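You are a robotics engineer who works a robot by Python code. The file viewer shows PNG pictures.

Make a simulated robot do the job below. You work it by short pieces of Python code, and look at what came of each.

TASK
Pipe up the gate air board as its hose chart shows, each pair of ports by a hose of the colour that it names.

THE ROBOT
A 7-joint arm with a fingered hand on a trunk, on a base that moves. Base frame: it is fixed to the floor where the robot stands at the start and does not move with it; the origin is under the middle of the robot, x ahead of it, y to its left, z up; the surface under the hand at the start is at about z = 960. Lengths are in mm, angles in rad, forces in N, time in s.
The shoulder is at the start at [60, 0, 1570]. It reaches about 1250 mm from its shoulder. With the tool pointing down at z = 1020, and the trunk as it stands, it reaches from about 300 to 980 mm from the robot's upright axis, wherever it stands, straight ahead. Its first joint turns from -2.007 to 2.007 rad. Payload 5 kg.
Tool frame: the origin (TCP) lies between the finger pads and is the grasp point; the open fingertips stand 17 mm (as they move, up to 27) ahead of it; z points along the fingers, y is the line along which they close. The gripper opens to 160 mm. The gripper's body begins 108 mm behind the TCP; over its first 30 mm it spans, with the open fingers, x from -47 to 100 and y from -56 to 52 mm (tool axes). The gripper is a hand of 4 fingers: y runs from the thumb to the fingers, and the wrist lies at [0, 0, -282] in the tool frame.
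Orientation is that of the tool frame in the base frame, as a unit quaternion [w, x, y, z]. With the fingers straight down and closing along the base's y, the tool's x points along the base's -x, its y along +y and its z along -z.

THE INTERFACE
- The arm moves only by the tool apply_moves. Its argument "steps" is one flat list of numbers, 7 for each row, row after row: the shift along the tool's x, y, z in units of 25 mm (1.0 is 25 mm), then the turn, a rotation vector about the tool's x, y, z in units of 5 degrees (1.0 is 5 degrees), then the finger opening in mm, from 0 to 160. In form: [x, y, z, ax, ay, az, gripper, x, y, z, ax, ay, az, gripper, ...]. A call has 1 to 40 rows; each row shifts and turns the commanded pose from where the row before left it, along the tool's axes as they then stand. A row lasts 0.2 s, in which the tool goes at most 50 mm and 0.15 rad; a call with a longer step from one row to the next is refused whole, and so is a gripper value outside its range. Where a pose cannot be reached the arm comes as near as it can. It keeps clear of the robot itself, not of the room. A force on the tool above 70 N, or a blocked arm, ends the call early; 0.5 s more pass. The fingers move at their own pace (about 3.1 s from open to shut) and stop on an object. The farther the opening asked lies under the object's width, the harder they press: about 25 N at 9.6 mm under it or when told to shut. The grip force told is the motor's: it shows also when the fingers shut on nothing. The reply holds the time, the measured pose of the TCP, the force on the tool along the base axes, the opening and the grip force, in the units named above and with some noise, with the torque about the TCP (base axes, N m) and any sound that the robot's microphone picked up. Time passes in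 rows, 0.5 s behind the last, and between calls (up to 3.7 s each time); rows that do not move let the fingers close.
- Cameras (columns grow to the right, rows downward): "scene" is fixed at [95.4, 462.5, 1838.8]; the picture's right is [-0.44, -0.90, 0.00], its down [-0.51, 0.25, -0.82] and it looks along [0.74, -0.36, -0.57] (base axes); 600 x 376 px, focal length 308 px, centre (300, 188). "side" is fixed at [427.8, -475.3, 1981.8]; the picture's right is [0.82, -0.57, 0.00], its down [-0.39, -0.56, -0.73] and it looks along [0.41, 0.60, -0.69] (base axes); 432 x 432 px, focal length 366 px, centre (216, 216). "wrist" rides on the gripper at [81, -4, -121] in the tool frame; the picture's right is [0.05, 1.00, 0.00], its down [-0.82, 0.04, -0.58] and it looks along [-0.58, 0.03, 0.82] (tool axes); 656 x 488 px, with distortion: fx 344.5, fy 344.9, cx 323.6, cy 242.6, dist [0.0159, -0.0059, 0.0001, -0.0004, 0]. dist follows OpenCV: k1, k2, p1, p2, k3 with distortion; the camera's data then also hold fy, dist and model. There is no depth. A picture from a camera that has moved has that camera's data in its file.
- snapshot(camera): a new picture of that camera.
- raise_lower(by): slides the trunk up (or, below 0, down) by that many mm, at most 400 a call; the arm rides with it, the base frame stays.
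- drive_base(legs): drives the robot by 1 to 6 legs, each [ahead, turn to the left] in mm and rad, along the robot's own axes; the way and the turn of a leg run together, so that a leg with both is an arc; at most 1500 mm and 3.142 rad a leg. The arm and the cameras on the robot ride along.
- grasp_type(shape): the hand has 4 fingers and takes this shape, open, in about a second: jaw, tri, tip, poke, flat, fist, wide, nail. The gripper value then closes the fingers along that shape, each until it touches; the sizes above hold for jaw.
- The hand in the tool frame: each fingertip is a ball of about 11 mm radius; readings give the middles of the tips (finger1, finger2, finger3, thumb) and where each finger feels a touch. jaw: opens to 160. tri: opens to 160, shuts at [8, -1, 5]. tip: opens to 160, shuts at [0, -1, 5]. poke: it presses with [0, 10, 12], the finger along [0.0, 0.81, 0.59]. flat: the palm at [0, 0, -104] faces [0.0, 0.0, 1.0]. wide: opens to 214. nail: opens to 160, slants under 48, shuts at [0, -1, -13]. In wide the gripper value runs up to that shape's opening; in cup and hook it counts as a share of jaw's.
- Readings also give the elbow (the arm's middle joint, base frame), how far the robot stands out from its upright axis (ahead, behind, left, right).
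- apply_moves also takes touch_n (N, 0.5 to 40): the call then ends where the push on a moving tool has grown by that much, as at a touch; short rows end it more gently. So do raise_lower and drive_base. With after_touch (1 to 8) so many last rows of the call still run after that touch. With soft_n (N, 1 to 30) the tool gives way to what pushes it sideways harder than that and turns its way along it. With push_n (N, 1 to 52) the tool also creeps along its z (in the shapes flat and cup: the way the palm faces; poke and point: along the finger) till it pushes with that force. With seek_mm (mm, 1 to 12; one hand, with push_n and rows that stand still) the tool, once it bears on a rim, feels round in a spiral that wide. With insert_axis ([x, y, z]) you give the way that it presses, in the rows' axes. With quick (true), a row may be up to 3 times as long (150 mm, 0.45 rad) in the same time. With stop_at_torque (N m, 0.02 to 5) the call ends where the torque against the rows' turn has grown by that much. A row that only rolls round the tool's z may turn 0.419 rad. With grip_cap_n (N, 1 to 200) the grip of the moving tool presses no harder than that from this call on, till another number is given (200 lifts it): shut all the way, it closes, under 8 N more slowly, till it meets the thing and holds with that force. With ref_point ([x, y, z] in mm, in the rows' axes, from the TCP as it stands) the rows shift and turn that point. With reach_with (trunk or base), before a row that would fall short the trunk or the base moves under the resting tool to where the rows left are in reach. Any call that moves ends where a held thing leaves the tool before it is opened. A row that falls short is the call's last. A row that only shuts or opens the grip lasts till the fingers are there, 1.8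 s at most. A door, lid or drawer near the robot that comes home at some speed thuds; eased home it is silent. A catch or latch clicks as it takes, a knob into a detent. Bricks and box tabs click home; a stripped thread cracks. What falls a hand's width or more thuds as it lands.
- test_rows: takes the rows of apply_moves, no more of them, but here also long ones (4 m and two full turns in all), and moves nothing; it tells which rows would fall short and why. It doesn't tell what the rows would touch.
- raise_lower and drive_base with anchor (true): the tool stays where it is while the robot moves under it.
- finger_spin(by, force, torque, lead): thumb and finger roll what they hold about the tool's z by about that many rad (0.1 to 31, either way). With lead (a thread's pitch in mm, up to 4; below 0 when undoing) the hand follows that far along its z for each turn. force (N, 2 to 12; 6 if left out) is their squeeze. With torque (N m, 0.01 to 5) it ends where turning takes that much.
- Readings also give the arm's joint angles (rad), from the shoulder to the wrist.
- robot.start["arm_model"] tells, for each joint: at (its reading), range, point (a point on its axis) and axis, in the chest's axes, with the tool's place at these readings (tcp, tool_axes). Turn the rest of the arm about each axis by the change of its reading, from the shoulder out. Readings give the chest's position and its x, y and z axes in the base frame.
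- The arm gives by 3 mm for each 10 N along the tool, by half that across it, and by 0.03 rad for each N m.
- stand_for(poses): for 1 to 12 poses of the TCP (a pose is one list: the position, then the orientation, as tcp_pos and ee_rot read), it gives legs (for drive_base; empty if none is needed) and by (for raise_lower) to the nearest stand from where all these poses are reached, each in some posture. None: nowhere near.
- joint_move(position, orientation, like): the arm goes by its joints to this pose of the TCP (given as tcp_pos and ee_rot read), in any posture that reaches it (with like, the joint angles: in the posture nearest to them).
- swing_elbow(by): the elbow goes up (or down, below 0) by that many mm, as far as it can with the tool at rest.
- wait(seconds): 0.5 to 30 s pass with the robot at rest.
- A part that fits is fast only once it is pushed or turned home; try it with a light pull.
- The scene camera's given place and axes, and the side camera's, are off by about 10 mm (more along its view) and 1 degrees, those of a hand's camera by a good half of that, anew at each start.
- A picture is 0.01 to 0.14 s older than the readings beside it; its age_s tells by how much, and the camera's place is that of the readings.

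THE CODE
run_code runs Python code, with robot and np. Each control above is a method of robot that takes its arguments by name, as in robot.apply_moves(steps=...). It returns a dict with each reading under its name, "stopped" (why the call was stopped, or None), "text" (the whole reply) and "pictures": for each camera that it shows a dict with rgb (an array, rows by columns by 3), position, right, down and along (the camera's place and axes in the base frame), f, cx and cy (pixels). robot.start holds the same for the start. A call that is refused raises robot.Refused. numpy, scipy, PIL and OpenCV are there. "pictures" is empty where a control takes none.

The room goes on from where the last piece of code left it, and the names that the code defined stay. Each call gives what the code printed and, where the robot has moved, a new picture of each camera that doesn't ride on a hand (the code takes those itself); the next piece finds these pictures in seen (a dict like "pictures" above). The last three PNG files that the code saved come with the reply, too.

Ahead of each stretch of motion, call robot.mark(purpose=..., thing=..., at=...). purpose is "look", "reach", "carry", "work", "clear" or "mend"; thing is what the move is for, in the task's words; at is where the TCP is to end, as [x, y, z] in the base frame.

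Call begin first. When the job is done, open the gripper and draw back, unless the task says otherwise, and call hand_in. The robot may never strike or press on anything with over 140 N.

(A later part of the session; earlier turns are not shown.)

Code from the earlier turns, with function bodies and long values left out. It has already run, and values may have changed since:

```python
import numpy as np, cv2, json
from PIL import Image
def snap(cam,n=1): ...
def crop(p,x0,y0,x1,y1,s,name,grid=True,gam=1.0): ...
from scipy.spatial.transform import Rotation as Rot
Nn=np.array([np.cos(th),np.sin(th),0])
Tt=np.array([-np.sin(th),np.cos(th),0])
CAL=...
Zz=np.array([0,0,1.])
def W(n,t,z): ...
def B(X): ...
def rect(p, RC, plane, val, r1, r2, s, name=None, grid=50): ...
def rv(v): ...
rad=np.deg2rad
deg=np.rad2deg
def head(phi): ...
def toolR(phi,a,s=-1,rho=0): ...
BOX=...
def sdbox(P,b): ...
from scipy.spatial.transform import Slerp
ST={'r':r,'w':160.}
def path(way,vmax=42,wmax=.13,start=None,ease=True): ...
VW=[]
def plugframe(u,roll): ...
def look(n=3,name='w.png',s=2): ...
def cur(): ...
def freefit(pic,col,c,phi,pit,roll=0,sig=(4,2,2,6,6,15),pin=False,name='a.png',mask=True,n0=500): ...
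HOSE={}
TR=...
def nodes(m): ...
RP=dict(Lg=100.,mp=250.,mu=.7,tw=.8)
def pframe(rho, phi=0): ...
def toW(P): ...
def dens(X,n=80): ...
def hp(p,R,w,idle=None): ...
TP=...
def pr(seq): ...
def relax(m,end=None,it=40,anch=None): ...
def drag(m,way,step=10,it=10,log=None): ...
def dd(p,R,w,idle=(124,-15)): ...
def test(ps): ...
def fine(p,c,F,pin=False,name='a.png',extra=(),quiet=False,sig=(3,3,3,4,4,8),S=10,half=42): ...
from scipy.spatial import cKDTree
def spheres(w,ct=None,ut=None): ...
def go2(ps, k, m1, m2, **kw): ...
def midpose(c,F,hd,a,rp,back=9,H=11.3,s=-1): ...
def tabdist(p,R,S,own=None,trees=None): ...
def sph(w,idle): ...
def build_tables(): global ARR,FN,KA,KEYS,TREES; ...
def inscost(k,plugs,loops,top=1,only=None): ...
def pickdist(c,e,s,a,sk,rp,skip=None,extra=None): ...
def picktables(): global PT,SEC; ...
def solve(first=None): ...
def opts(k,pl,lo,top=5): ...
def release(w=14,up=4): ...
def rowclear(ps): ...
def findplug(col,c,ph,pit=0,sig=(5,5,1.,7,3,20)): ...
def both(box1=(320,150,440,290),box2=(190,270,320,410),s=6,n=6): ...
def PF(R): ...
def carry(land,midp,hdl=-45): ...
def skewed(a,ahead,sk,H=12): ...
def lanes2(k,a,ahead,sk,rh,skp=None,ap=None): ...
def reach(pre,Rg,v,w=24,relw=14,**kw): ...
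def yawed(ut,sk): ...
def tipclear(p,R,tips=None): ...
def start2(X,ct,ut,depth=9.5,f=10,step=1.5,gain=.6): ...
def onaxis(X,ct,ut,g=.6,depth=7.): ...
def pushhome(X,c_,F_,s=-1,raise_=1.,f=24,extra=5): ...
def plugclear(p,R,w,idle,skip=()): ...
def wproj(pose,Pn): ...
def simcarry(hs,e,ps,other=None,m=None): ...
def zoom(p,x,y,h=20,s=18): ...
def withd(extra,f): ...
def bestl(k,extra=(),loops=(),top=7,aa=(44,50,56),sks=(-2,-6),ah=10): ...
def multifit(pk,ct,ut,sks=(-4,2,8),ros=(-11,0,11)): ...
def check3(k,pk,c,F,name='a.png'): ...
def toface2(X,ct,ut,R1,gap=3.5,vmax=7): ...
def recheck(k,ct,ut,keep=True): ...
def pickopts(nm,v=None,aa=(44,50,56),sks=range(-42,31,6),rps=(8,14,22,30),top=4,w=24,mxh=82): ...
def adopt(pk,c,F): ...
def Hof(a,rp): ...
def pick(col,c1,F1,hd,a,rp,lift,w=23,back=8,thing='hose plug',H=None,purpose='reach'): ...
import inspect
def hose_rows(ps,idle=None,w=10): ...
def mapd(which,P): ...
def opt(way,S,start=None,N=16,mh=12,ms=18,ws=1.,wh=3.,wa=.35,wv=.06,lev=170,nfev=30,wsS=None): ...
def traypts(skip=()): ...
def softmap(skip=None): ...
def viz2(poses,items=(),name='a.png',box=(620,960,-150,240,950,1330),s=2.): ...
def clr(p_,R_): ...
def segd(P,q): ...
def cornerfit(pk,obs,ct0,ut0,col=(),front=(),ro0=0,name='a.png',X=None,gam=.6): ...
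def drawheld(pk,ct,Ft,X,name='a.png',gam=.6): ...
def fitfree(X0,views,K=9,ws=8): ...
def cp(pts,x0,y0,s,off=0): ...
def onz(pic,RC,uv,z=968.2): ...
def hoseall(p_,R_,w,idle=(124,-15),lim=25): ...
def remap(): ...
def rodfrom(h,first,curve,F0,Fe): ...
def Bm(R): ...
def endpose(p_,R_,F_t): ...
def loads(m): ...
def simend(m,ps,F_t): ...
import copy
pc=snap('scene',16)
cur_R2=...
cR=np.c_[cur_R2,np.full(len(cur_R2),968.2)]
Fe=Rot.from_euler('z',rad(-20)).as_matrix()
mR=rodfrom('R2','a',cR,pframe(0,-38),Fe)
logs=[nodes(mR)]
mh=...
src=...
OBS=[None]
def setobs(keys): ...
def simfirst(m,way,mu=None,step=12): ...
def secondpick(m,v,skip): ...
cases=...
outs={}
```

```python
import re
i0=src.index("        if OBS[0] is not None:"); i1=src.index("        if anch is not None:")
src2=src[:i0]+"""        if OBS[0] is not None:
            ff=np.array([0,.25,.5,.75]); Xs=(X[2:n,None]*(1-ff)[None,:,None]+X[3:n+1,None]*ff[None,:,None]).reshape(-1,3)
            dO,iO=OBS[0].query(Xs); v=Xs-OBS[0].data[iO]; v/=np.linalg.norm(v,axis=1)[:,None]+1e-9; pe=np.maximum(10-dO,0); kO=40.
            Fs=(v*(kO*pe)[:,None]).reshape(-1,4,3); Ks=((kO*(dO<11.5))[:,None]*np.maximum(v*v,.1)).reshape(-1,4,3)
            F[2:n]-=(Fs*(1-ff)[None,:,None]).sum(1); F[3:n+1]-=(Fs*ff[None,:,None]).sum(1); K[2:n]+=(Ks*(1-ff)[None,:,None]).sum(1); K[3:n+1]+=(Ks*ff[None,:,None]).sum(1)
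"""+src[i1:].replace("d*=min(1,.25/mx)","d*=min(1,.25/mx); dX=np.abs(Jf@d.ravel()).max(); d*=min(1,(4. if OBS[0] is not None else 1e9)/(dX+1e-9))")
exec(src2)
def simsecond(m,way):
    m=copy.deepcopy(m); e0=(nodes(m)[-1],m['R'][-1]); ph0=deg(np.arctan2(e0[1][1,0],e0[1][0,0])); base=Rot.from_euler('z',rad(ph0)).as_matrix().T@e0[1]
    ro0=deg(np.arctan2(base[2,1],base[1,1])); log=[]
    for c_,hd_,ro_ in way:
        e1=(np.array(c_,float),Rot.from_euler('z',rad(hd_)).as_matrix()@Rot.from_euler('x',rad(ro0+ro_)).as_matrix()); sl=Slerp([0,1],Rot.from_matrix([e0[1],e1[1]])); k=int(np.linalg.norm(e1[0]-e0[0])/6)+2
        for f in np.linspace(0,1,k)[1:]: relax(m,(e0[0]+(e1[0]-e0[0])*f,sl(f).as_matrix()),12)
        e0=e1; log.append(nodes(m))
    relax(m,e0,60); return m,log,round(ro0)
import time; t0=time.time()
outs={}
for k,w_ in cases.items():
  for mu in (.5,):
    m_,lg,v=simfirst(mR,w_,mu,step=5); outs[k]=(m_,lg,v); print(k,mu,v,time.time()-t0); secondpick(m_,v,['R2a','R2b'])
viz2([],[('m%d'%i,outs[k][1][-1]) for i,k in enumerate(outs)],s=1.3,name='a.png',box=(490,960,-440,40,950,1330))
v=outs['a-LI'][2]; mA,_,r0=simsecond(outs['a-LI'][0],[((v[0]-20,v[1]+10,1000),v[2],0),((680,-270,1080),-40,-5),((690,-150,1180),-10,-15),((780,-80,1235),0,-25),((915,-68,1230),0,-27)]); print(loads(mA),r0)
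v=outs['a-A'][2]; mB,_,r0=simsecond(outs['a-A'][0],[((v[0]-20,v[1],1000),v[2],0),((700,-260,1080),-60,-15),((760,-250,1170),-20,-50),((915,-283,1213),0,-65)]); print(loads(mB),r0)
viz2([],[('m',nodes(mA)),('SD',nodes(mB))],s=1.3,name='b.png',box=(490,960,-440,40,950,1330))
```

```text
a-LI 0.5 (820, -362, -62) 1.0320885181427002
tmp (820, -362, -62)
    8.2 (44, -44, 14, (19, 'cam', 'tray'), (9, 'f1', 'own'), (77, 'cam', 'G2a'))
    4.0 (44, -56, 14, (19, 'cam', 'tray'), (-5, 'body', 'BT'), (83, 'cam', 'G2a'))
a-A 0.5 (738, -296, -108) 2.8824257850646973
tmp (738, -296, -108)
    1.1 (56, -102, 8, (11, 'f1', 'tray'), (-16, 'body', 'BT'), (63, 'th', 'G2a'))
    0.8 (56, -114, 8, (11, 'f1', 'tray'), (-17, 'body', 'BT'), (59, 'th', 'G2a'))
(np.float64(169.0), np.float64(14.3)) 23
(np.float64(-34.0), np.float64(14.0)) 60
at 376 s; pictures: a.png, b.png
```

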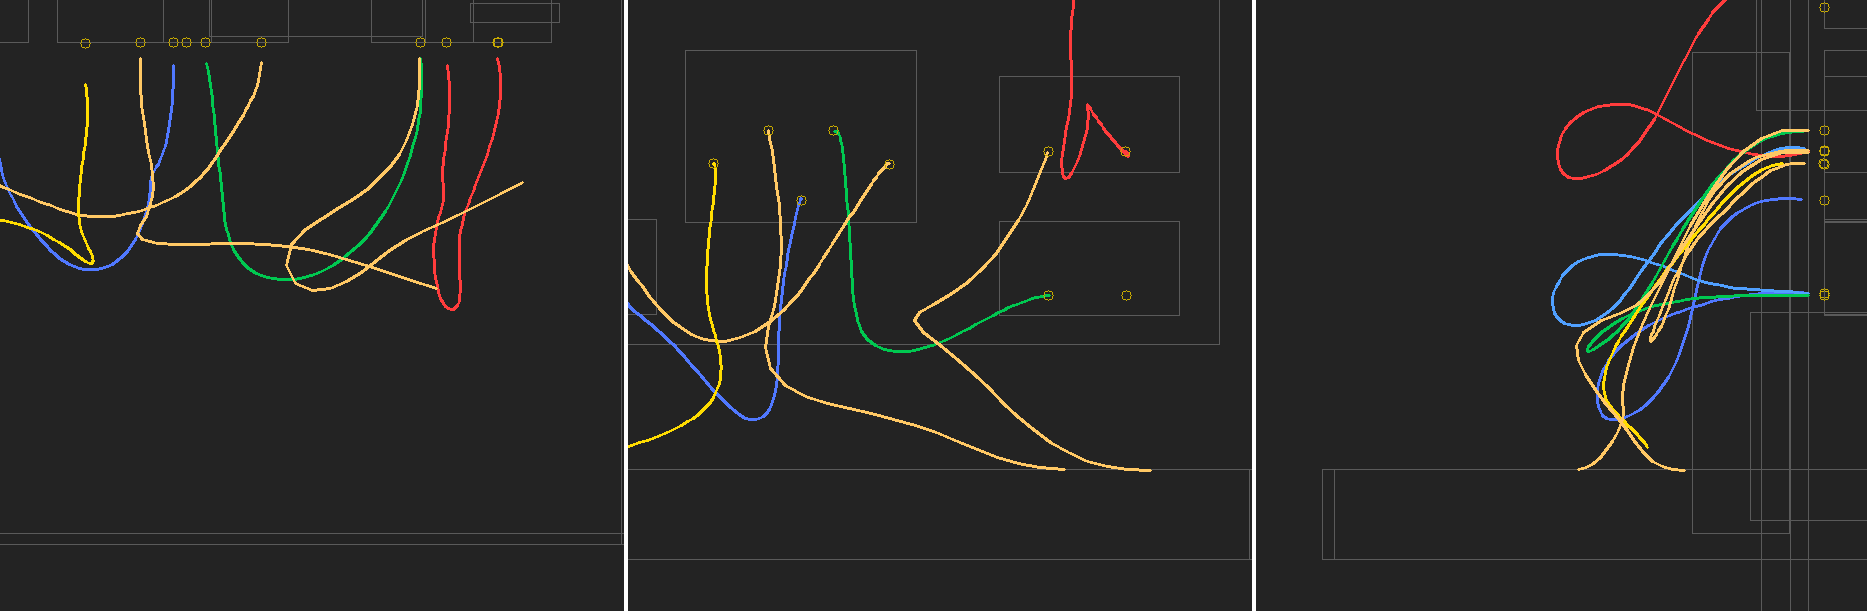

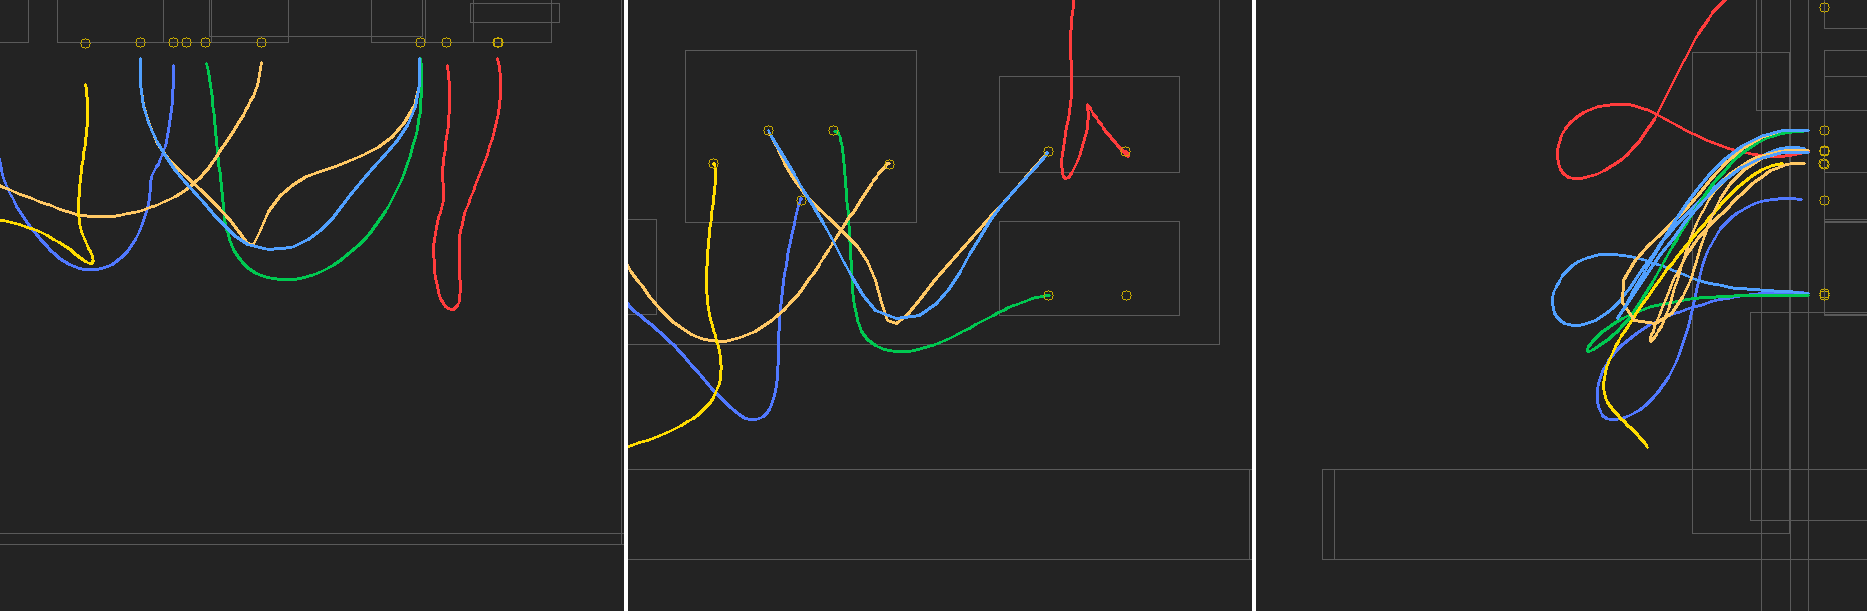

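```python
HT={k:cKDTree(dens(v,120)) for k,v in HOSE.items()}
def pickscore(v,own=None,aa=(44,52),sks=(-12,-6,0,6),rps=(8,14),hdr=(-115,108)):
    n,t,ph=v; c=W(n,t,968.2); best=None; pts=np.vstack([dens(L,120) for L in HOSE.values()]+([own[own[:,2]>985]] if own is not None and (own[:,2]>985).any() else []))
    for a in aa:
      for sk in sks:
        if not hdr[0]<=ph+sk<=hdr[1]: continue
        for rp in rps:
            pg,Rg=midpose(c,plugframe(head(ph),0),ph+sk,a,rp,back=8,H=Hof(a,rp)); P,r,nm=hp(pg,Rg,24,(124,-15))
            D=(np.linalg.norm(P[:,None]-pts[None],axis=2)-r[:,None]).min(0)-2
            pen=np.maximum(0,8-D).sum()*4/100.; hard=min(float((sdbox(P,b)-r).min()) for k,b in BOX.items() if k!='tray')
            s=pen+max(0,8-hard)*1.5+(sk/12)**2
            if best is None or s<best[0]: best=(round(s,1),a,ph+sk,rp,round(D.min()),round(hard))
    return best or (99,)
rng=np.random.default_rng(0); res=[]; t0=time.time()
for port,fin in (('LI',[((800,-268,1205),0,-60),((915,-283,1213),0,-69)]),('A',[((790,-75,1240),0,-25),((915,-68,1230),0,-29)])):
  for i in range(26):
    v1=(rng.uniform(600,740),rng.uniform(-340,-150),rng.uniform(1080,1330)); hd1=rng.uniform(-40,10)
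    if v1[0]>660 and v1[1]<-240 and v1[2]>1130: v1=(rng.uniform(600,660),v1[1],v1[2])
    w_=[((722,-318,1000),-36,0),(v1,hd1,fin[0][2]*.4)]+fin
    m_,lg,v=simfirst(mR,w_,.55,step=6); sc=pickscore(v,dens(nodes(m_)[:-5],100)); res.append((sc[0],port,np.round(v1).tolist(),round(hd1),v,sc))
  print(time.time()-t0)
res.sort(key=lambda x:x[0])
for port in ('LI','A'):
  for x in [x for x in res if x[1]==port][:9]: print(x)
```

```text
36.35500192642212
75.31431722640991
(np.float64(0.2), 'LI', [689.0, -289.0, 1090.0], -39, (810, -375, -68), (np.float64(0.2), 52, -62, 14, 8, 40))
(np.float64(0.4), 'LI', [696.0, -266.0, 1114.0], -4, (821, -355, -58), (np.float64(0.4), 52, -52, 14, 7, 46))
(np.float64(0.5), 'LI', [711.0, -296.0, 1093.0], -20, (829, -354, -54), (np.float64(0.5), 52, -48, 14, 6, 43))
(np.float64(0.7), 'LI', [652.0, -334.0, 1262.0], -31, (767, -323, -68), (np.float64(0.7), 52, -62, 14, 5, 62))
(np.float64(0.8), 'LI', [656.0, -281.0, 1201.0], 4, (755, -323, -74), (np.float64(0.8), 52, -68, 14, 5, 67))
(np.float64(0.8), 'LI', [616.0, -296.0, 1280.0], 6, (746, -322, -78), (np.float64(0.8), 52, -72, 14, 5, 72))
(np.float64(0.8), 'LI', [645.0, -335.0, 1260.0], -39, (764, -324, -70), (np.float64(0.8), 52, -64, 14, 4, 63))
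(np.float64(1.0), 'LI', [657.0, -259.0, 1235.0], 10, (754, -324, -75), (np.float64(1.0), 52, -69, 14, 4, 67))
(np.float64(1.0), 'LI', [656.0, -261.0, 1264.0], -4, (755, -326, -75), (np.float64(1.0), 52, -69, 14, 4, 67))
(np.float64(23.3), 'A', [657.0, -167.0, 1091.0], 1, (726, -295, -111), (np.float64(23.3), 52, -105, 14, -21, 95))
(np.float64(23.3), 'A', [658.0, -182.0, 1082.0], -22, (726, -295, -111), (np.float64(23.3), 52, -105, 14, -21, 95))
(np.float64(23.8), 'A', [614.0, -291.0, 1140.0], 4, (727, -296, -111), (np.float64(23.8), 52, -105, 14, -21, 94))
(np.float64(23.9), 'A', [707.0, -166.0, 1112.0], -36, (730, -296, -110), (np.float64(23.9), 52, -104, 14, -21, 91))
(np.float64(24.1), 'A', [611.0, -216.0, 1148.0], -5, (727, -293, -111), (np.float64(24.1), 52, -105, 14, -21, 94))
(np.float64(24.2), 'A', [648.0, -151.0, 1159.0], -31, (729, -291, -110), (np.float64(24.2), 52, -104, 14, -21, 92))
(np.float64(24.3), 'A', [672.0, -163.0, 1097.0], 2, (728, -296, -111), (np.float64(24.3), 52, -105, 14, -21, 94))
(np.float64(24.6), 'A', [737.0, -231.0, 1082.0], -1, (744, -303, -106), (np.float64(24.6), 52, -100, 14, -17, 77))
(np.float64(25.2), 'A', [737.0, -228.0, 1160.0], -31, (751, -306, -104), (np.float64(25.2), 52, -98, 14, -15, 71))
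at 376 s; pictures: none, as the robot has not moved
```

```python
for a in (44,48,52):
  for sk in (-5,0): lanes2('LI',a,8,sk,range(-70,-39,5))
n,t,ph=TP['R2a']; c=W(n,t,968.2); hd,a,rp=-41,46,13
pg,Rg=midpose(c,plugframe(head(ph),0),hd,a,rp,back=8,H=Hof(a,rp)); pre=pg+Zz*20-head(hd)*6
softmap(['R2a']); p,R=cur()
r1=(p-Nn*4,R,12); r2=(p-Nn*14-Tt*7,R,15); r3=(p-Nn*32-Tt*14+Zz*3,R,18)
S=spheres(22); sl=Slerp([0,1],Rot.from_matrix([R,Rg]))
way=opt([(W(780,-160,1195),R),(W(700,-150,1180),sl(.3).as_matrix()),(W(660,-220,1120),sl(.7).as_matrix()),(W(680,-290,1030),Rg),(pre,Rg)],S,start=r3[:2],ms=22,N=18,ws=1.3,wa=.5,wv=.08)
wS=ST['w']; ST['w']=15
ps=[r1,r2]+path([r3]+[(p_,R_,22) for p_,R_ in way],start=r2[:2],vmax=38,wmax=.14); ST['w']=wS
test(ps); hose_rows(ps,(124,-15),20)
```

```text
LI a 44 ah 8 sk -5 None -70:-1/22/25(f1-plugTI)[-1 f1-BT] -65:4/22/32(f1-plugTI)[2 f1-BT] -60:8/18/32 -55:14/14/28 -50:11/10/24 -45:8/6/19 -40:4/1/14(f3-plugY)[5 th-LR]
LI a 44 ah 8 sk 0 None -70:-3/18/24(f1-plugTI)[3 f1-BT] -65:5/14/28 -60:10/9/23 -55:6/5/19 -50:4/0/14(f3-plugY)[9 f3-DY] -45:0/-4/9(f3-plugY)[6 f3-DY] -40:-2/-7/3(f3-plugY)[2 th-LR]
LI a 48 ah 8 sk -5 None -70:-3/20/24(f3-DROP)[1 f1-BT] -65:5/16/30[3 f1-BT] -60:11/13/26 -55:10/9/23 -50:7/6/19 -45:6/2/15(f3-plugY) -40:4/-2/10(f3-plugY)[7 f3-DY]
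LI a 48 ah 8 sk 0 None -70:-1/13/24(f1-plugTI)[4 f1-BT] -65:6/9/22 -60:6/5/19 -55:4/2/14(f3-plugY) -50:2/-2/10(f3-plugY)[7 f3-DY] -45:0/-5/6(f3-plugY)[5 f3-DY] -40:-2/-7/1(f3-plugY)[2 f3-DY]
LI a 52 ah 8 sk -5 None -70:-4/14/23(f3-DROP)[0 f1-BT] -65:4/11/23(f3-DROP)[5 f1-BT] -60:9/8/21 -55:7/5/18 -50:5/2/14(f3-plugY) -45:4/-1/11(f3-plugY)[8 f3-DY] -40:3/-4/7(f3-plugY)[6 f3-DY]
LI a 52 ah 8 sk 0 None -70:1/8/20(f1-plugTI)[4 f1-BT] -65:5/5/17 -60:3/1/14(f3-plugY)[9 f3-DY] -55:2/-1/10(f3-plugY)[8 f3-DY] -50:1/-3/7(f3-plugY)[6 f3-DY] -45:0/-5/3(f3-plugY)[4 f3-DY] -40:-2/-7/-1(f3-plugY)[2 f3-DY]
opt 15573 -> 2453 it 29
33 rows [(-9, 'body', 'LR', 2), (-2, 'nails', 'plugY', 0), (2, 'nails', 'DY', 0), (5, 'body', 'BT', 0), (26, 'nails', 'MAIN', 0), (36, 'f1', 'tray', 32)] 
  every row is in reach
fingertips at the last pose, as now bent (base frame): [[818.0, -10.0, 1009.0], [788.0, -121.0, 1002.0], [853.0, -40.0, 1048.0], [774.0, -145.0, 997.0]]
[ 893. -159. 1204.] hd 52 pit -16 {'LR': (13, 'body'), 'BT': (5, 'body'), 'DY': (6, 'nails')} (2, 'nails', 'plugY')
[ 883. -166. 1204.] hd 52 pit -16 {'LR': (3, 'body'), 'BT': (8, 'body'), 'DY': (3, 'nails')} (6, 'nails', 'plugY')
[ 869. -171. 1206.] hd 52 pit -16 {'LR': (-9, 'body'), 'BT': (14, 'body'), 'DY': (14, 'nails')} (18, 'nails', 'plugY')
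[ 864. -172. 1207.] hd 46 pit -18 {'LR': (-9, 'body'), 'BT': (14, 'body'), 'DY': (17, 'nails')} (23, 'nails', 'plugY')
[ 862. -171. 1208.] hd 38 pit -20 {'LR': (-7, 'body'), 'BT': (13, 'body'), 'DY': (17, 'th')} (25, 'nails', 'plugY')
[ 859. -170. 1209.] hd 31 pit -22 {'LR': (4, 'body'), 'BT': (11, 'body'), 'DY': (15, 'th')} (27, 'nails', 'plugY')
[ 855. -171. 1208.] hd 23 pit -23 {'LR': (20, 'body'), 'BT': (14, 'body'), 'DY': (17, 'th')} (32, 'nails', 'plugY')
[ 847. -172. 1207.] hd 15 pit -23 {'BT': (21, 'body'), 'DY': (22, 'th')} (40, 'nails', 'plugY')
[ 839. -174. 1205.] hd 8 pit -23 {'BT': (23, 'th')} (49, 'nails', 'plugY')
[ 827. -177. 1202.] hd 0 pit -22 {'BT': (21, 'th')} (62, 'nails', 'plugY')
[ 815. -180. 1198.] hd -7 pit -21 {'BT': (22, 'th')} (74, 'nails', 'plugY')
[ 799. -184. 1192.] hd -15 pit -18 {} (79, 'wrist', 'rimF')
[ 783. -188. 1186.] hd -22 pit -16 {} (86, 'wrist', 'rimF')
[ 766. -194. 1177.] hd -28 pit -12 {'BT': (21, 'th')} (94, 'wrist', 'rimF')
[ 748. -200. 1165.] hd -34 pit -7 {} (99, 'f2', 'tray')
[ 730. -208. 1150.] hd -40 pit -2 {} (99, 'f2', 'tray')
[ 713. -216. 1133.] hd -45 pit 3 {} (99, 'f2', 'tray')
[ 698. -226. 1114.] hd -50 pit 10 {} (99, 'f2', 'tray')
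[ 684. -235. 1095.] hd -54 pit 16 {} (96, 'th', 'rimF')
[ 672. -246. 1075.] hd -57 pit 23 {} (78, 'th', 'rimF')
[ 663. -256. 1057.] hd -60 pit 29 {'LR': (21, 'f3')} (62, 'th', 'rimF')
[ 658. -267. 1041.] hd -62 pit 34 {} (50, 'th', 'rimF')
[ 656. -277. 1028.] hd -62 pit 39 {} (43, 'th', 'rimF')
[ 658. -287. 1018.] hd -61 pit 42 {'BT': (23, 'f1')} (39, 'th', 'rimF')
[ 663. -295. 1009.] hd -60 pit 44 {'BT': (21, 'f1')} (37, 'th', 'rimF')
[ 670. -303. 1003.] hd -57 pit 46 {'BT': (22, 'f1')} (38, 'th', 'rimF')
[ 678. -308.  998.] hd -53 pit 47 {'BT': (22, 'f1')} (42, 'th', 'rimF')
[ 687. -313.  994.] hd -48 pit 47 {'BT': (23, 'f1')} (47, 'th', 'rimF')
[ 698. -316.  992.] hd -44 pit 47 {} (56, 'f1', 'tray')
[ 708. -319.  990.] hd -39 pit 47 {'BT': (24, 'f3')} (49, 'f1', 'tray')
[ 718. -319.  989.] hd -34 pit 46 {'BT': (18, 'f3')} (43, 'f1', 'tray')
[ 726. -320.  989.] hd -30 pit 45 {'BT': (15, 'f3')} (38, 'f1', 'tray')
[ 730. -320.  989.] hd -28 pit 44 {'BT': (14, 'f3')} (36, 'f1', 'tray')
at 376 s; pictures: scene, side
```

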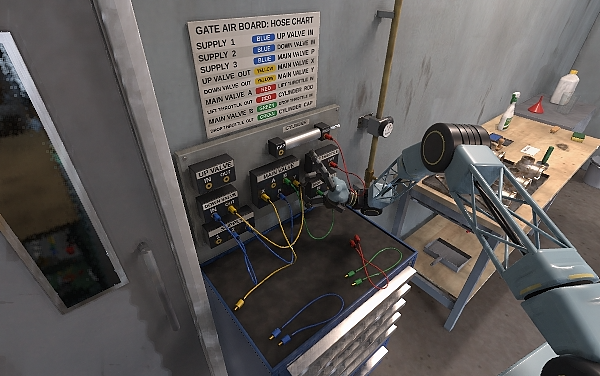

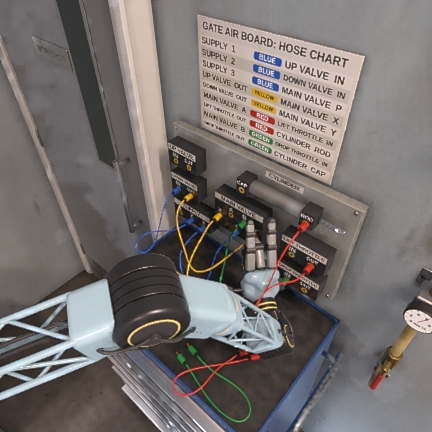

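```python
r3=(p-Nn*32-Tt*8,R,18)
def Rz(d): return rv(Zz*rad(d))
def blend(R0,R1,f): return Slerp([0,1],Rot.from_matrix([R0,R1]))(f).as_matrix()
man=[(W(800,-155,1192),blend(R,Rg,.07)),(W(715,-160,1165),blend(R,Rg,.33)),(W(660,-225,1090),blend(R,Rg,.78)),(W(675,-290,1012),Rg),(pre,Rg)]
def leave(rel,way,w,**kw):
    wS=ST['w']; ST['w']=rel[-1][2]; ps=rel+path([x if len(x)==3 else (x[0],x[1],w) for x in way],start=rel[-1][:2],**kw); ST['w']=wS; return ps
ps=leave([r1,r2],[r3]+man,22,vmax=40,wmax=.14); test(ps); hose_rows(ps,(124,-15),20)
way=opt(man,S,start=r3[:2],ms=18,N=18,ws=1.,wa=.8,wv=.22,nfev=5)
ps2=leave([r1,r2],[r3]+way,22,vmax=40,wmax=.14); test(ps2); hose_rows(ps2,(124,-15),20)
```

```text
20 rows [(-17, 'body', 'LR', 3), (-4, 'f3', 'BT', 17), (-2, 'nails', 'plugY', 0), (2, 'nails', 'DY', 0), (26, 'nails', 'MAIN', 0), (36, 'f1', 'tray', 19)] 
  every row is in reach
fingertips at the last pose, as now bent (base frame): [[818.0, -10.0, 1009.0], [788.0, -121.0, 1002.0], [853.0, -41.0, 1048.0], [774.0, -145.0, 997.0]]
[ 893. -159. 1204.] hd 52 pit -16 {'LR': (13, 'body'), 'BT': (5, 'body'), 'DY': (6, 'nails')} (2, 'nails', 'plugY')
[ 883. -166. 1204.] hd 52 pit -16 {'LR': (3, 'body'), 'BT': (8, 'body'), 'DY': (3, 'nails')} (6, 'nails', 'plugY')
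[ 866. -166. 1203.] hd 52 pit -16 {'LR': (-7, 'body'), 'BT': (12, 'body'), 'DY': (12, 'nails')} (22, 'nails', 'plugY')
[ 834. -161. 1198.] hd 51 pit -13 {'LR': (-17, 'body'), 'BT': (21, 'body')} (54, 'nails', 'plugY')
[ 798. -155. 1191.] hd 49 pit -9 {'LR': (-8, 'body')} (90, 'nails', 'plugY')
[ 774. -157. 1184.] hd 47 pit -2 {'LR': (14, 'body')} (99, 'f2', 'tray')
[ 749. -158. 1176.] hd 43 pit 4 {} (99, 'f2', 'tray')
[ 725. -159. 1168.] hd 40 pit 10 {} (99, 'f2', 'tray')
[ 710. -166. 1158.] hd 36 pit 16 {} (99, 'f2', 'tray')
[ 701. -177. 1145.] hd 32 pit 22 {} (99, 'f2', 'tray')
[ 692. -188. 1133.] hd 26 pit 28 {} (99, 'f2', 'tray')
[ 683. -198. 1121.] hd 20 pit 33 {} (99, 'f2', 'tray')
[ 674. -209. 1108.] hd 13 pit 37 {} (99, 'f2', 'tray')
[ 664. -220. 1096.] hd 5 pit 40 {} (99, 'f2', 'tray')
[ 663. -236. 1077.] hd -4 pit 43 {} (99, 'f2', 'tray')
[ 668. -258. 1050.] hd -13 pit 45 {} (85, 'th', 'rimF')
[ 673. -280. 1024.] hd -23 pit 45 {'BT': (6, 'f1')} (70, 'th', 'rimF')
[ 692. -299. 1005.] hd -28 pit 44 {'BT': (-4, 'f3')} (50, 'cam', 'rimF')
[ 718. -313.  994.] hd -28 pit 44 {'BT': (8, 'f3')} (41, 'f1', 'tray')
[ 730. -320.  989.] hd -28 pit 44 {'BT': (14, 'f3')} (36, 'f1', 'tray')
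opt 9450 -> 4461 it 4
20 rows [(-6, 'body', 'LR', 2), (-2, 'f3', 'BT', 17), (-2, 'nails', 'plugY', 0), (2, 'nails', 'DY', 0), (26, 'nails', 'MAIN', 0), (36, 'f1', 'tray', 19)] 
  every row is in reach
fingertips at the last pose, as now bent (base frame): [[818.0, -10.0, 1010.0], [788.0, -121.0, 1002.0], [853.0, -41.0, 1048.0], [774.0, -145.0, 997.0]]
[ 893. -159. 1204.] hd 52 pit -16 {'LR': (13, 'body'), 'BT': (5, 'body'), 'DY': (6, 'nails')} (2, 'nails', 'plugY')
[ 883. -166. 1204.] hd 52 pit -16 {'LR': (3, 'body'), 'BT': (8, 'body'), 'DY': (3, 'nails')} (6, 'nails', 'plugY')
[ 867. -166. 1203.] hd 52 pit -16 {'LR': (-6, 'body'), 'BT': (11, 'body'), 'DY': (11, 'nails')} (21, 'nails', 'plugY')
[ 845. -161. 1195.] hd 48 pit -18 {'LR': (1, 'body'), 'BT': (4, 'body'), 'DY': (18, 'th')} (43, 'nails', 'plugY')
[ 812. -158. 1180.] hd 42 pit -15 {'LR': (8, 'body'), 'BT': (11, 'th')} (77, 'nails', 'plugY')
[ 785. -161. 1166.] hd 39 pit -9 {'LR': (21, 'body'), 'BT': (13, 'th')} (99, 'f2', 'tray')
[ 764. -167. 1153.] hd 37 pit -2 {'BT': (18, 'th')} (99, 'f2', 'tray')
[ 748. -174. 1141.] hd 35 pit 3 {} (99, 'f2', 'tray')
[ 735. -183. 1129.] hd 33 pit 9 {} (99, 'f2', 'tray')
[ 723. -194. 1117.] hd 30 pit 14 {} (99, 'f2', 'tray')
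[ 712. -206. 1105.] hd 27 pit 19 {} (99, 'f2', 'tray')
[ 701. -218. 1092.] hd 23 pit 24 {} (99, 'f2', 'tray')
[ 692. -232. 1079.] hd 19 pit 28 {} (95, 'th', 'rimF')
[ 684. -246. 1066.] hd 14 pit 32 {} (84, 'th', 'rimF')
[ 680. -262. 1050.] hd 8 pit 36 {} (75, 'th', 'rimF')
[ 680. -279. 1032.] hd 1 pit 40 {} (68, 'th', 'rimF')
[ 684. -295. 1016.] hd -8 pit 43 {'BT': (9, 'f3')} (63, 'th', 'rimF')
[ 694. -308. 1001.] hd -17 pit 46 {'BT': (-2, 'f3')} (54, 'cam', 'rimF')
[ 716. -317.  992.] hd -25 pit 46 {'BT': (12, 'f3')} (44, 'f1', 'tray')
[ 730. -320.  989.] hd -28 pit 44 {'BT': (14, 'f3')} (36, 'f1', 'tray')
at 376 s; pictures: scene, side
```

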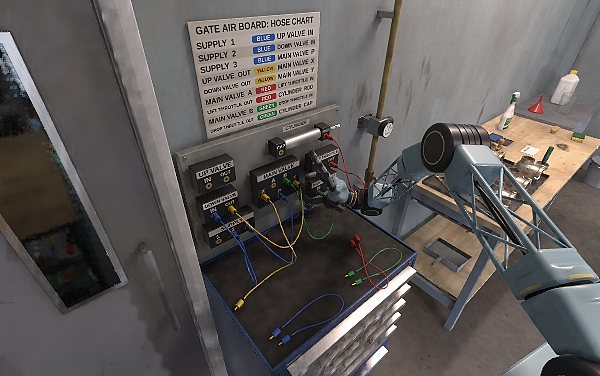

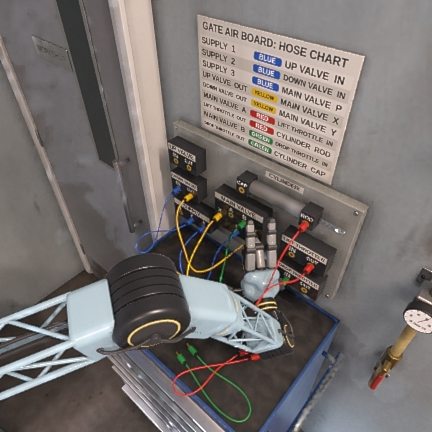

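```python
wt_=np.exp(-((np.arange(len(way))-(len(way)-4))/1.8)**2); wt_[-1]=0
way3=[(x[0]+(-Nn*14-Tt*8-Zz*3)*k,x[1]) for x,k in zip(way,wt_)]
ps=leave([r1,r2],[r3]+way3,22,vmax=38,wmax=.14); ok=test(ps); rowclear(ps)
if ok:
    r=go2(ps,6,('clear','yellow hose at MAIN VALVE Y'),('reach','red hose plug for LIFT THROTTLE IN',pg))
    c1,F1,ph1=findplug('R',c,ph); print(B(c1).round(1),ph1)
```

```text
20 rows [(-6, 'body', 'LR', 2), (-2, 'nails', 'plugY', 0), (2, 'nails', 'DY', 0), (4, 'body', 'BT', 3), (26, 'nails', 'MAIN', 0), (36, 'f1', 'tray', 19)] 
  every row is in reach
fingertips at the last pose, as now bent (base frame): [[818.0, -10.0, 1009.0], [788.0, -121.0, 1002.0], [853.0, -41.0, 1048.0], [774.0, -145.0, 997.0]]
[5, 3, -6, 0, 7, 13, 18, 25, 30, 39, 43, 53, 58, 67, 65, 40, 14, 5, 14, 14]
t 378.0 stop None ntz [ 792.4 -160.  1170.1] F [ 0.  -0.4 -0.2] M [-0.03, 0.03, 0.03] w 20.4 gf 0.0 q [0.384, 1.094, 0.086, 1.829, -1.251, -1.59, 0.438]
    fingertips: [[29.5, 124.0, -15.3], [-0.3, 22.2, -12.5], [-29.8, 122.3, -11.9], [0.2, -23.2, -14.2]] | joints allow a turn about the tool's z of: [2.618, -3.665]
t 381.2 stop None ntz [ 730.2 -320.6  988. ] F [-0.4 -0.1  0.2] M [0.05, 0.02, -0.02] w 20.3 gf 0.1 q [-0.229, 1.009, -0.457, 2.061, -0.197, -0.661, -0.674]
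    fingertips: [[29.5, 124.0, -15.3], [-0.3, 22.2, -12.5], [-29.8, 122.3, -11.9], [0.2, -23.2, -14.2]] | joints allow a turn about the tool's z of: [5.934, -2.967]
plug [ 732.2 -322.7  967.1] phi,pitch,roll [-35.1   1.    0.4] score 0.72 n 156 med 0.19 sd [0.3 0.1 0.1 0.1 0.1 0.4]
fine plug [ 732.7 -323.   966.8] phi,pitch,roll [-34.5   0.3   1.1] n 161 med 0.14 sd [0.2 0.1 0.1 0.1 0.1 0.4]
[ 732.7 -323.   966.8] -34.484968971665566
at 381 s; pictures: scene, side, w.png, a.png
```

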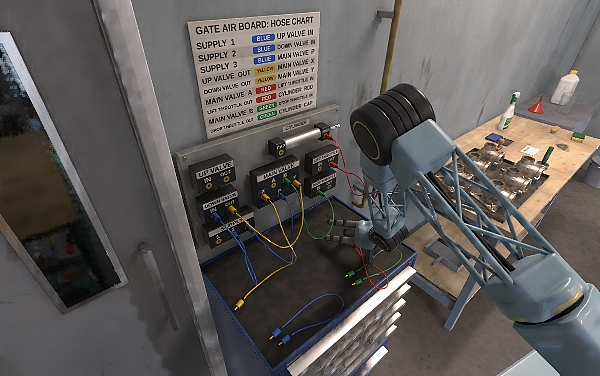

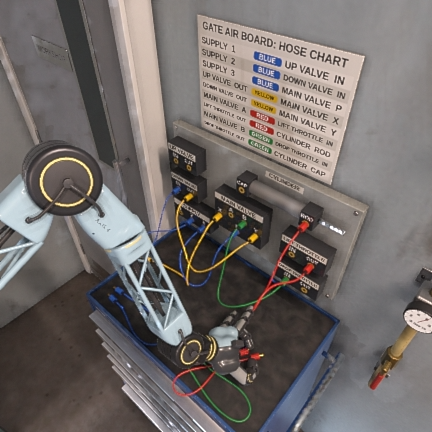

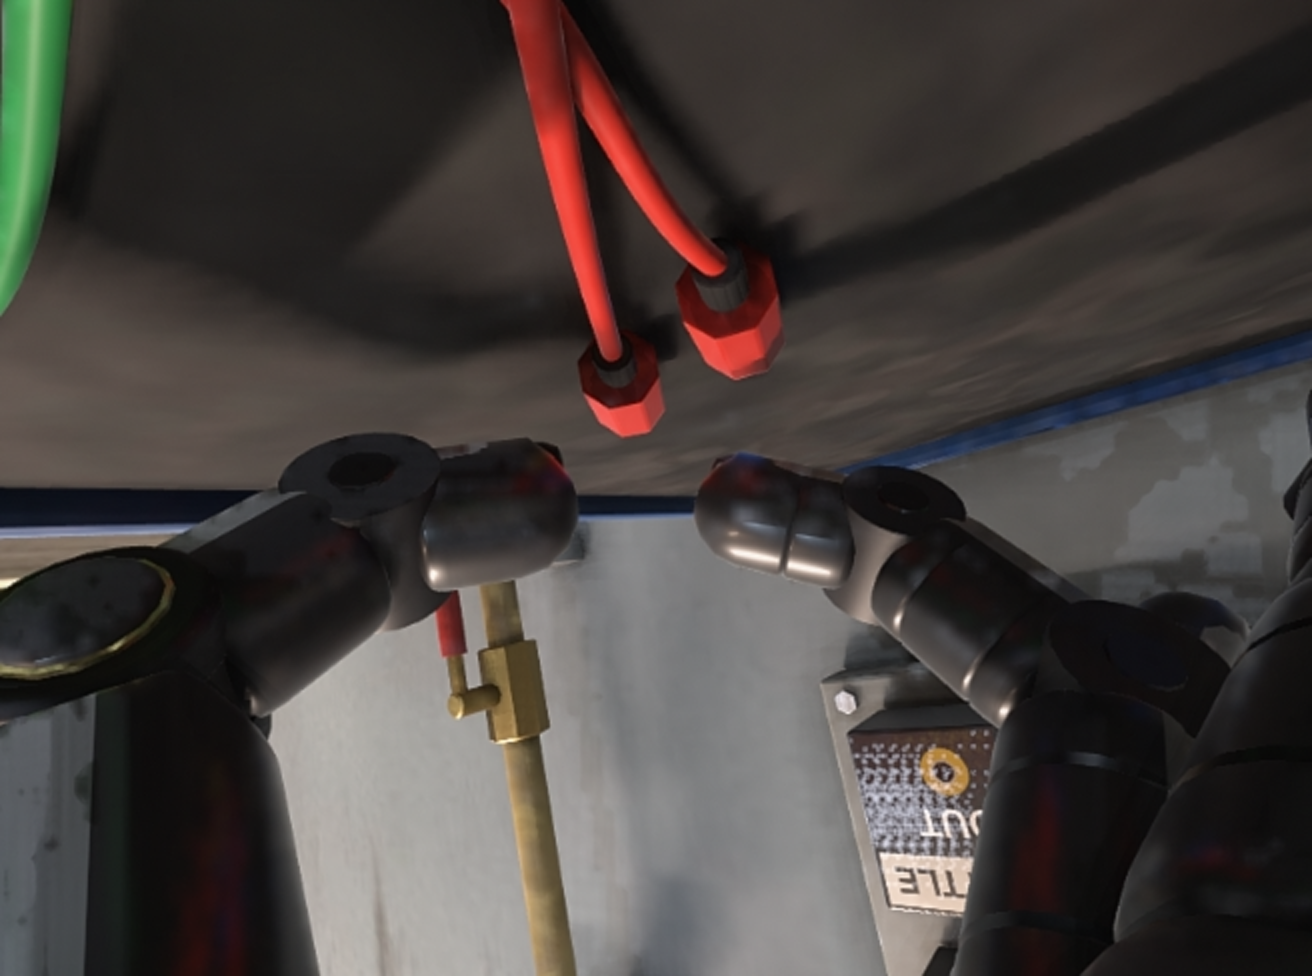

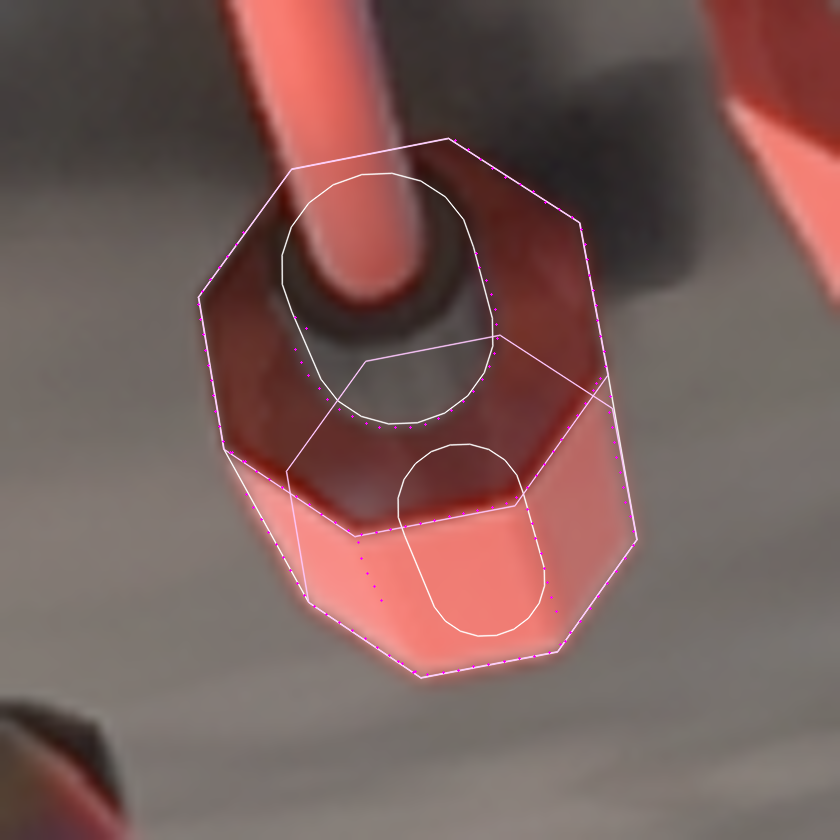

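```python
pk=VW[-1]; cb,Fb=freefit(pk,'R',W(727,-290,968),-20,0,sig=(5,5,1.,7,3,20),name=None); cb,Fb=fine(pk,cb,Fb,name=None); e=B(Fb[:,0]); TP['R2b']=(*B(cb)[:2].round(1),round(deg(np.arctan2(e[1],e[0]))))
c1=c1+Zz*.4
for hd in (-40,-37,-34):
    pg,Rg=midpose(c1,F1,hd,44,12,back=9,H=Hof(44,12)); print(hd,plugclear(pg,Rg,21,(124,-15),['R2a']),dd(pg,Rg,21))
pg,Rg=midpose(c1,F1,-36,44,12,back=9,H=Hof(44,12))
if plugclear(pg,Rg,21,(124,-15),['R2a'])[0][0]>=-2:
    ct,ut=pick('R',c1,F1,-36,44,12,Zz*12-head(-36)*2,w=21,back=9,thing='red hose plug for LIFT THROTTLE IN'); print(ct.round(1)); look(3,'w.png');
```

```text
plug [ 723.4 -288.9  967. ] phi,pitch,roll [-25.5   0.1  -0. ] score 0.72 n 204 med 0.23 sd [0.2 0.  0.1 0.1 0.1 0.3]
fine plug [ 724.  -289.1  966.7] phi,pitch,roll [-24.5  -0.1   1.1] n 198 med 0.23 sd [0.2 0.  0.1 0.1 0.1 0.3]
-40 [(-6, 'f2', 'R2b'), (29, 'cam', 'G2b')] ([(11, 'f1', 'tray'), (40, 'cam', 'rimF')], [(31, 'f3', 'BT'), (99, 'body', 'LR')])
-37 [(-5, 'f2', 'R2b'), (34, 'cam', 'G2b')] ([(11, 'f1', 'tray'), (36, 'cam', 'rimF')], [(30, 'f3', 'BT'), (100, 'body', 'LR')])
-34 [(-5, 'f2', 'R2b'), (40, 'cam', 'G2b')] ([(11, 'f1', 'tray'), (32, 'cam', 'rimF')], [(30, 'f3', 'BT'), (100, 'body', 'LR')])
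at 381 s; pictures: none, as the robot has not moved
```

```python
def cylclear(p_,R_,w,cb,Fb,idle=(124,-15)):
    P,r,nm=hp(p_,R_,w,idle); q=(toW(P)-cb)@Fb; rr=np.hypot(q[:,1],q[:,2])
    def sd(x0,x1,R0): dx=np.maximum(x0-q[:,0],q[:,0]-x1); dr=rr-R0; return np.hypot(np.maximum(dx,0),np.maximum(dr,0))+np.minimum(np.maximum(dx,dr),0)
    d=np.minimum(np.minimum(sd(-12,12,8.1),sd(12,26.4,3)),sd(-22,-12,4))-r; return round(float(d.min()),1),str(nm[d.argmin()])
for a in (44,50):
 for rp in (12,18,24):
  for back in (6,9):
    o=[]
    for hd in (-44,-36,-28):
        pg,Rg=midpose(c1,F1,hd,a,rp,back=back,H=Hof(a,rp)); pg=pg-Rg[:,1]*.8; o.append((cylclear(pg,Rg,20,cb,Fb),cylclear(pg,Rg,10,cb,Fb)[0]))
    print(a,rp,back,o, 'th low',round(float((lambda P,r,nm:(P[:,2]-r)[np.isin(nm,('th','nails'))].min())(*hp(pg,Rg,20,(124,-15)))),1))
```

```text
44 12 6 [((1.3, 'f2'), 1.5), ((-0.3, 'f2'), -0.4), ((-1.9, 'f2'), -1.4)] th low 957.9
44 12 9 [((-0.8, 'f2'), -0.5), ((-2.5, 'f2'), -1.7), ((-3.3, 'f2'), -1.8)] th low 957.9
44 18 6 [((2.8, 'f2'), 2.7), ((1.0, 'f2'), 1.6), ((-0.3, 'f2'), 0.9)] th low 955.3
44 18 9 [((0.5, 'f2'), 0.5), ((-0.9, 'f2'), -0.0), ((-1.5, 'f2'), 0.1)] th low 955.3
44 24 6 [((4.0, 'f2'), 3.6), ((2.5, 'f2'), 2.8), ((1.4, 'f2'), 2.3)] th low 950.5
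44 24 9 [((1.9, 'f2'), 1.6), ((0.8, 'f2'), 1.2), ((0.4, 'f2'), 1.4)] th low 950.4
50 12 6 [((2.1, 'f2'), 2.3), ((0.2, 'f2'), 0.8), ((-1.3, 'f2'), -0.2)] th low 958.4
50 12 9 [((-0.2, 'f2'), 0.0), ((-1.9, 'f2'), -0.6), ((-2.6, 'f2'), -0.6)] th low 958.4
50 18 6 [((3.3, 'f2'), 3.2), ((1.6, 'f2'), 2.2), ((0.4, 'f2'), 1.7)] th low 957.3
50 18 9 [((1.1, 'f2'), 1.1), ((-0.2, 'f2'), 0.6), ((-0.7, 'f2'), 0.7)] th low 957.3
50 24 6 [((4.6, 'f2'), 4.2), ((3.1, 'f2'), 3.3), ((2.1, 'f2'), 2.9)] th low 952.4
50 24 9 [((2.5, 'f2'), 2.2), ((1.5, 'f2'), 1.8), ((1.2, 'f2'), 2.1)] th low 952.4
at 381 s; pictures: none, as the robot has not moved
```

```python
c1b=c1-toolR(-40,45,-1,0)[:,1]*.7
ct,ut=pick('R',c1b,F1,-40,45,12,Zz*12-head(-40)*2,w=20,back=7.5,thing='red hose plug for LIFT THROTTLE IN'); print(ct.round(1)); look(3,'w.png');
```

```text
[(-8, 'f1', 'tray', 7), (18, 'f3', 'BT', 0), (42, 'cam', 'rimF', 5), (84, 'body', 'LR', 0)]
t 384.7 stop None ntz [ 735.5 -321.   978. ] F [-0.5  0.9  0.5] M [-0.03, 0.01, 0.03] w 6.8 gf 7.8 q [-0.253, 1.045, -0.473, 2.044, -0.157, -0.684, -0.693]
    fingertips: [[30.4, 96.1, 3.9], [-0.2, 13.6, -11.7], [-30.0, 96.5, 4.0], [-0.5, -17.6, -14.1]] | touch: [-, [2.9, 6.7, -3.3], -, [4.5, -9.8, -2.9]] | joints allow a turn about the tool's z of: [5.76, -2.793]
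(119, 0.14, -4, -11, array([ 2.3, -1.5,  0.6]), np.float64(51.1), np.float64(-1.5))
(119, 0.14, -4, 11, array([ 2.3, -1.5,  0.6]), np.float64(51.1), np.float64(-1.5))
(119, 0.14, 2, -11, array([ 2.3, -1.5,  0.6]), np.float64(51.1), np.float64(-1.5))
(119, 0.14, 2, 0, array([ 2.3, -1.5,  0.6]), np.float64(51.1), np.float64(-1.5))
fine plug [ 732.  -321.4  976.1] phi,pitch,roll [-42.9   5.9  10.3] n 119 med 0.14 sd [0.2 0.1 0.  0.2 0.1 0.3]
a 51.1 skew -1.5 ahead 6.4 below 12.1
[ 2.3 -1.5  0.6]
at 385 s; pictures: scene, side, a.png, w.png
```

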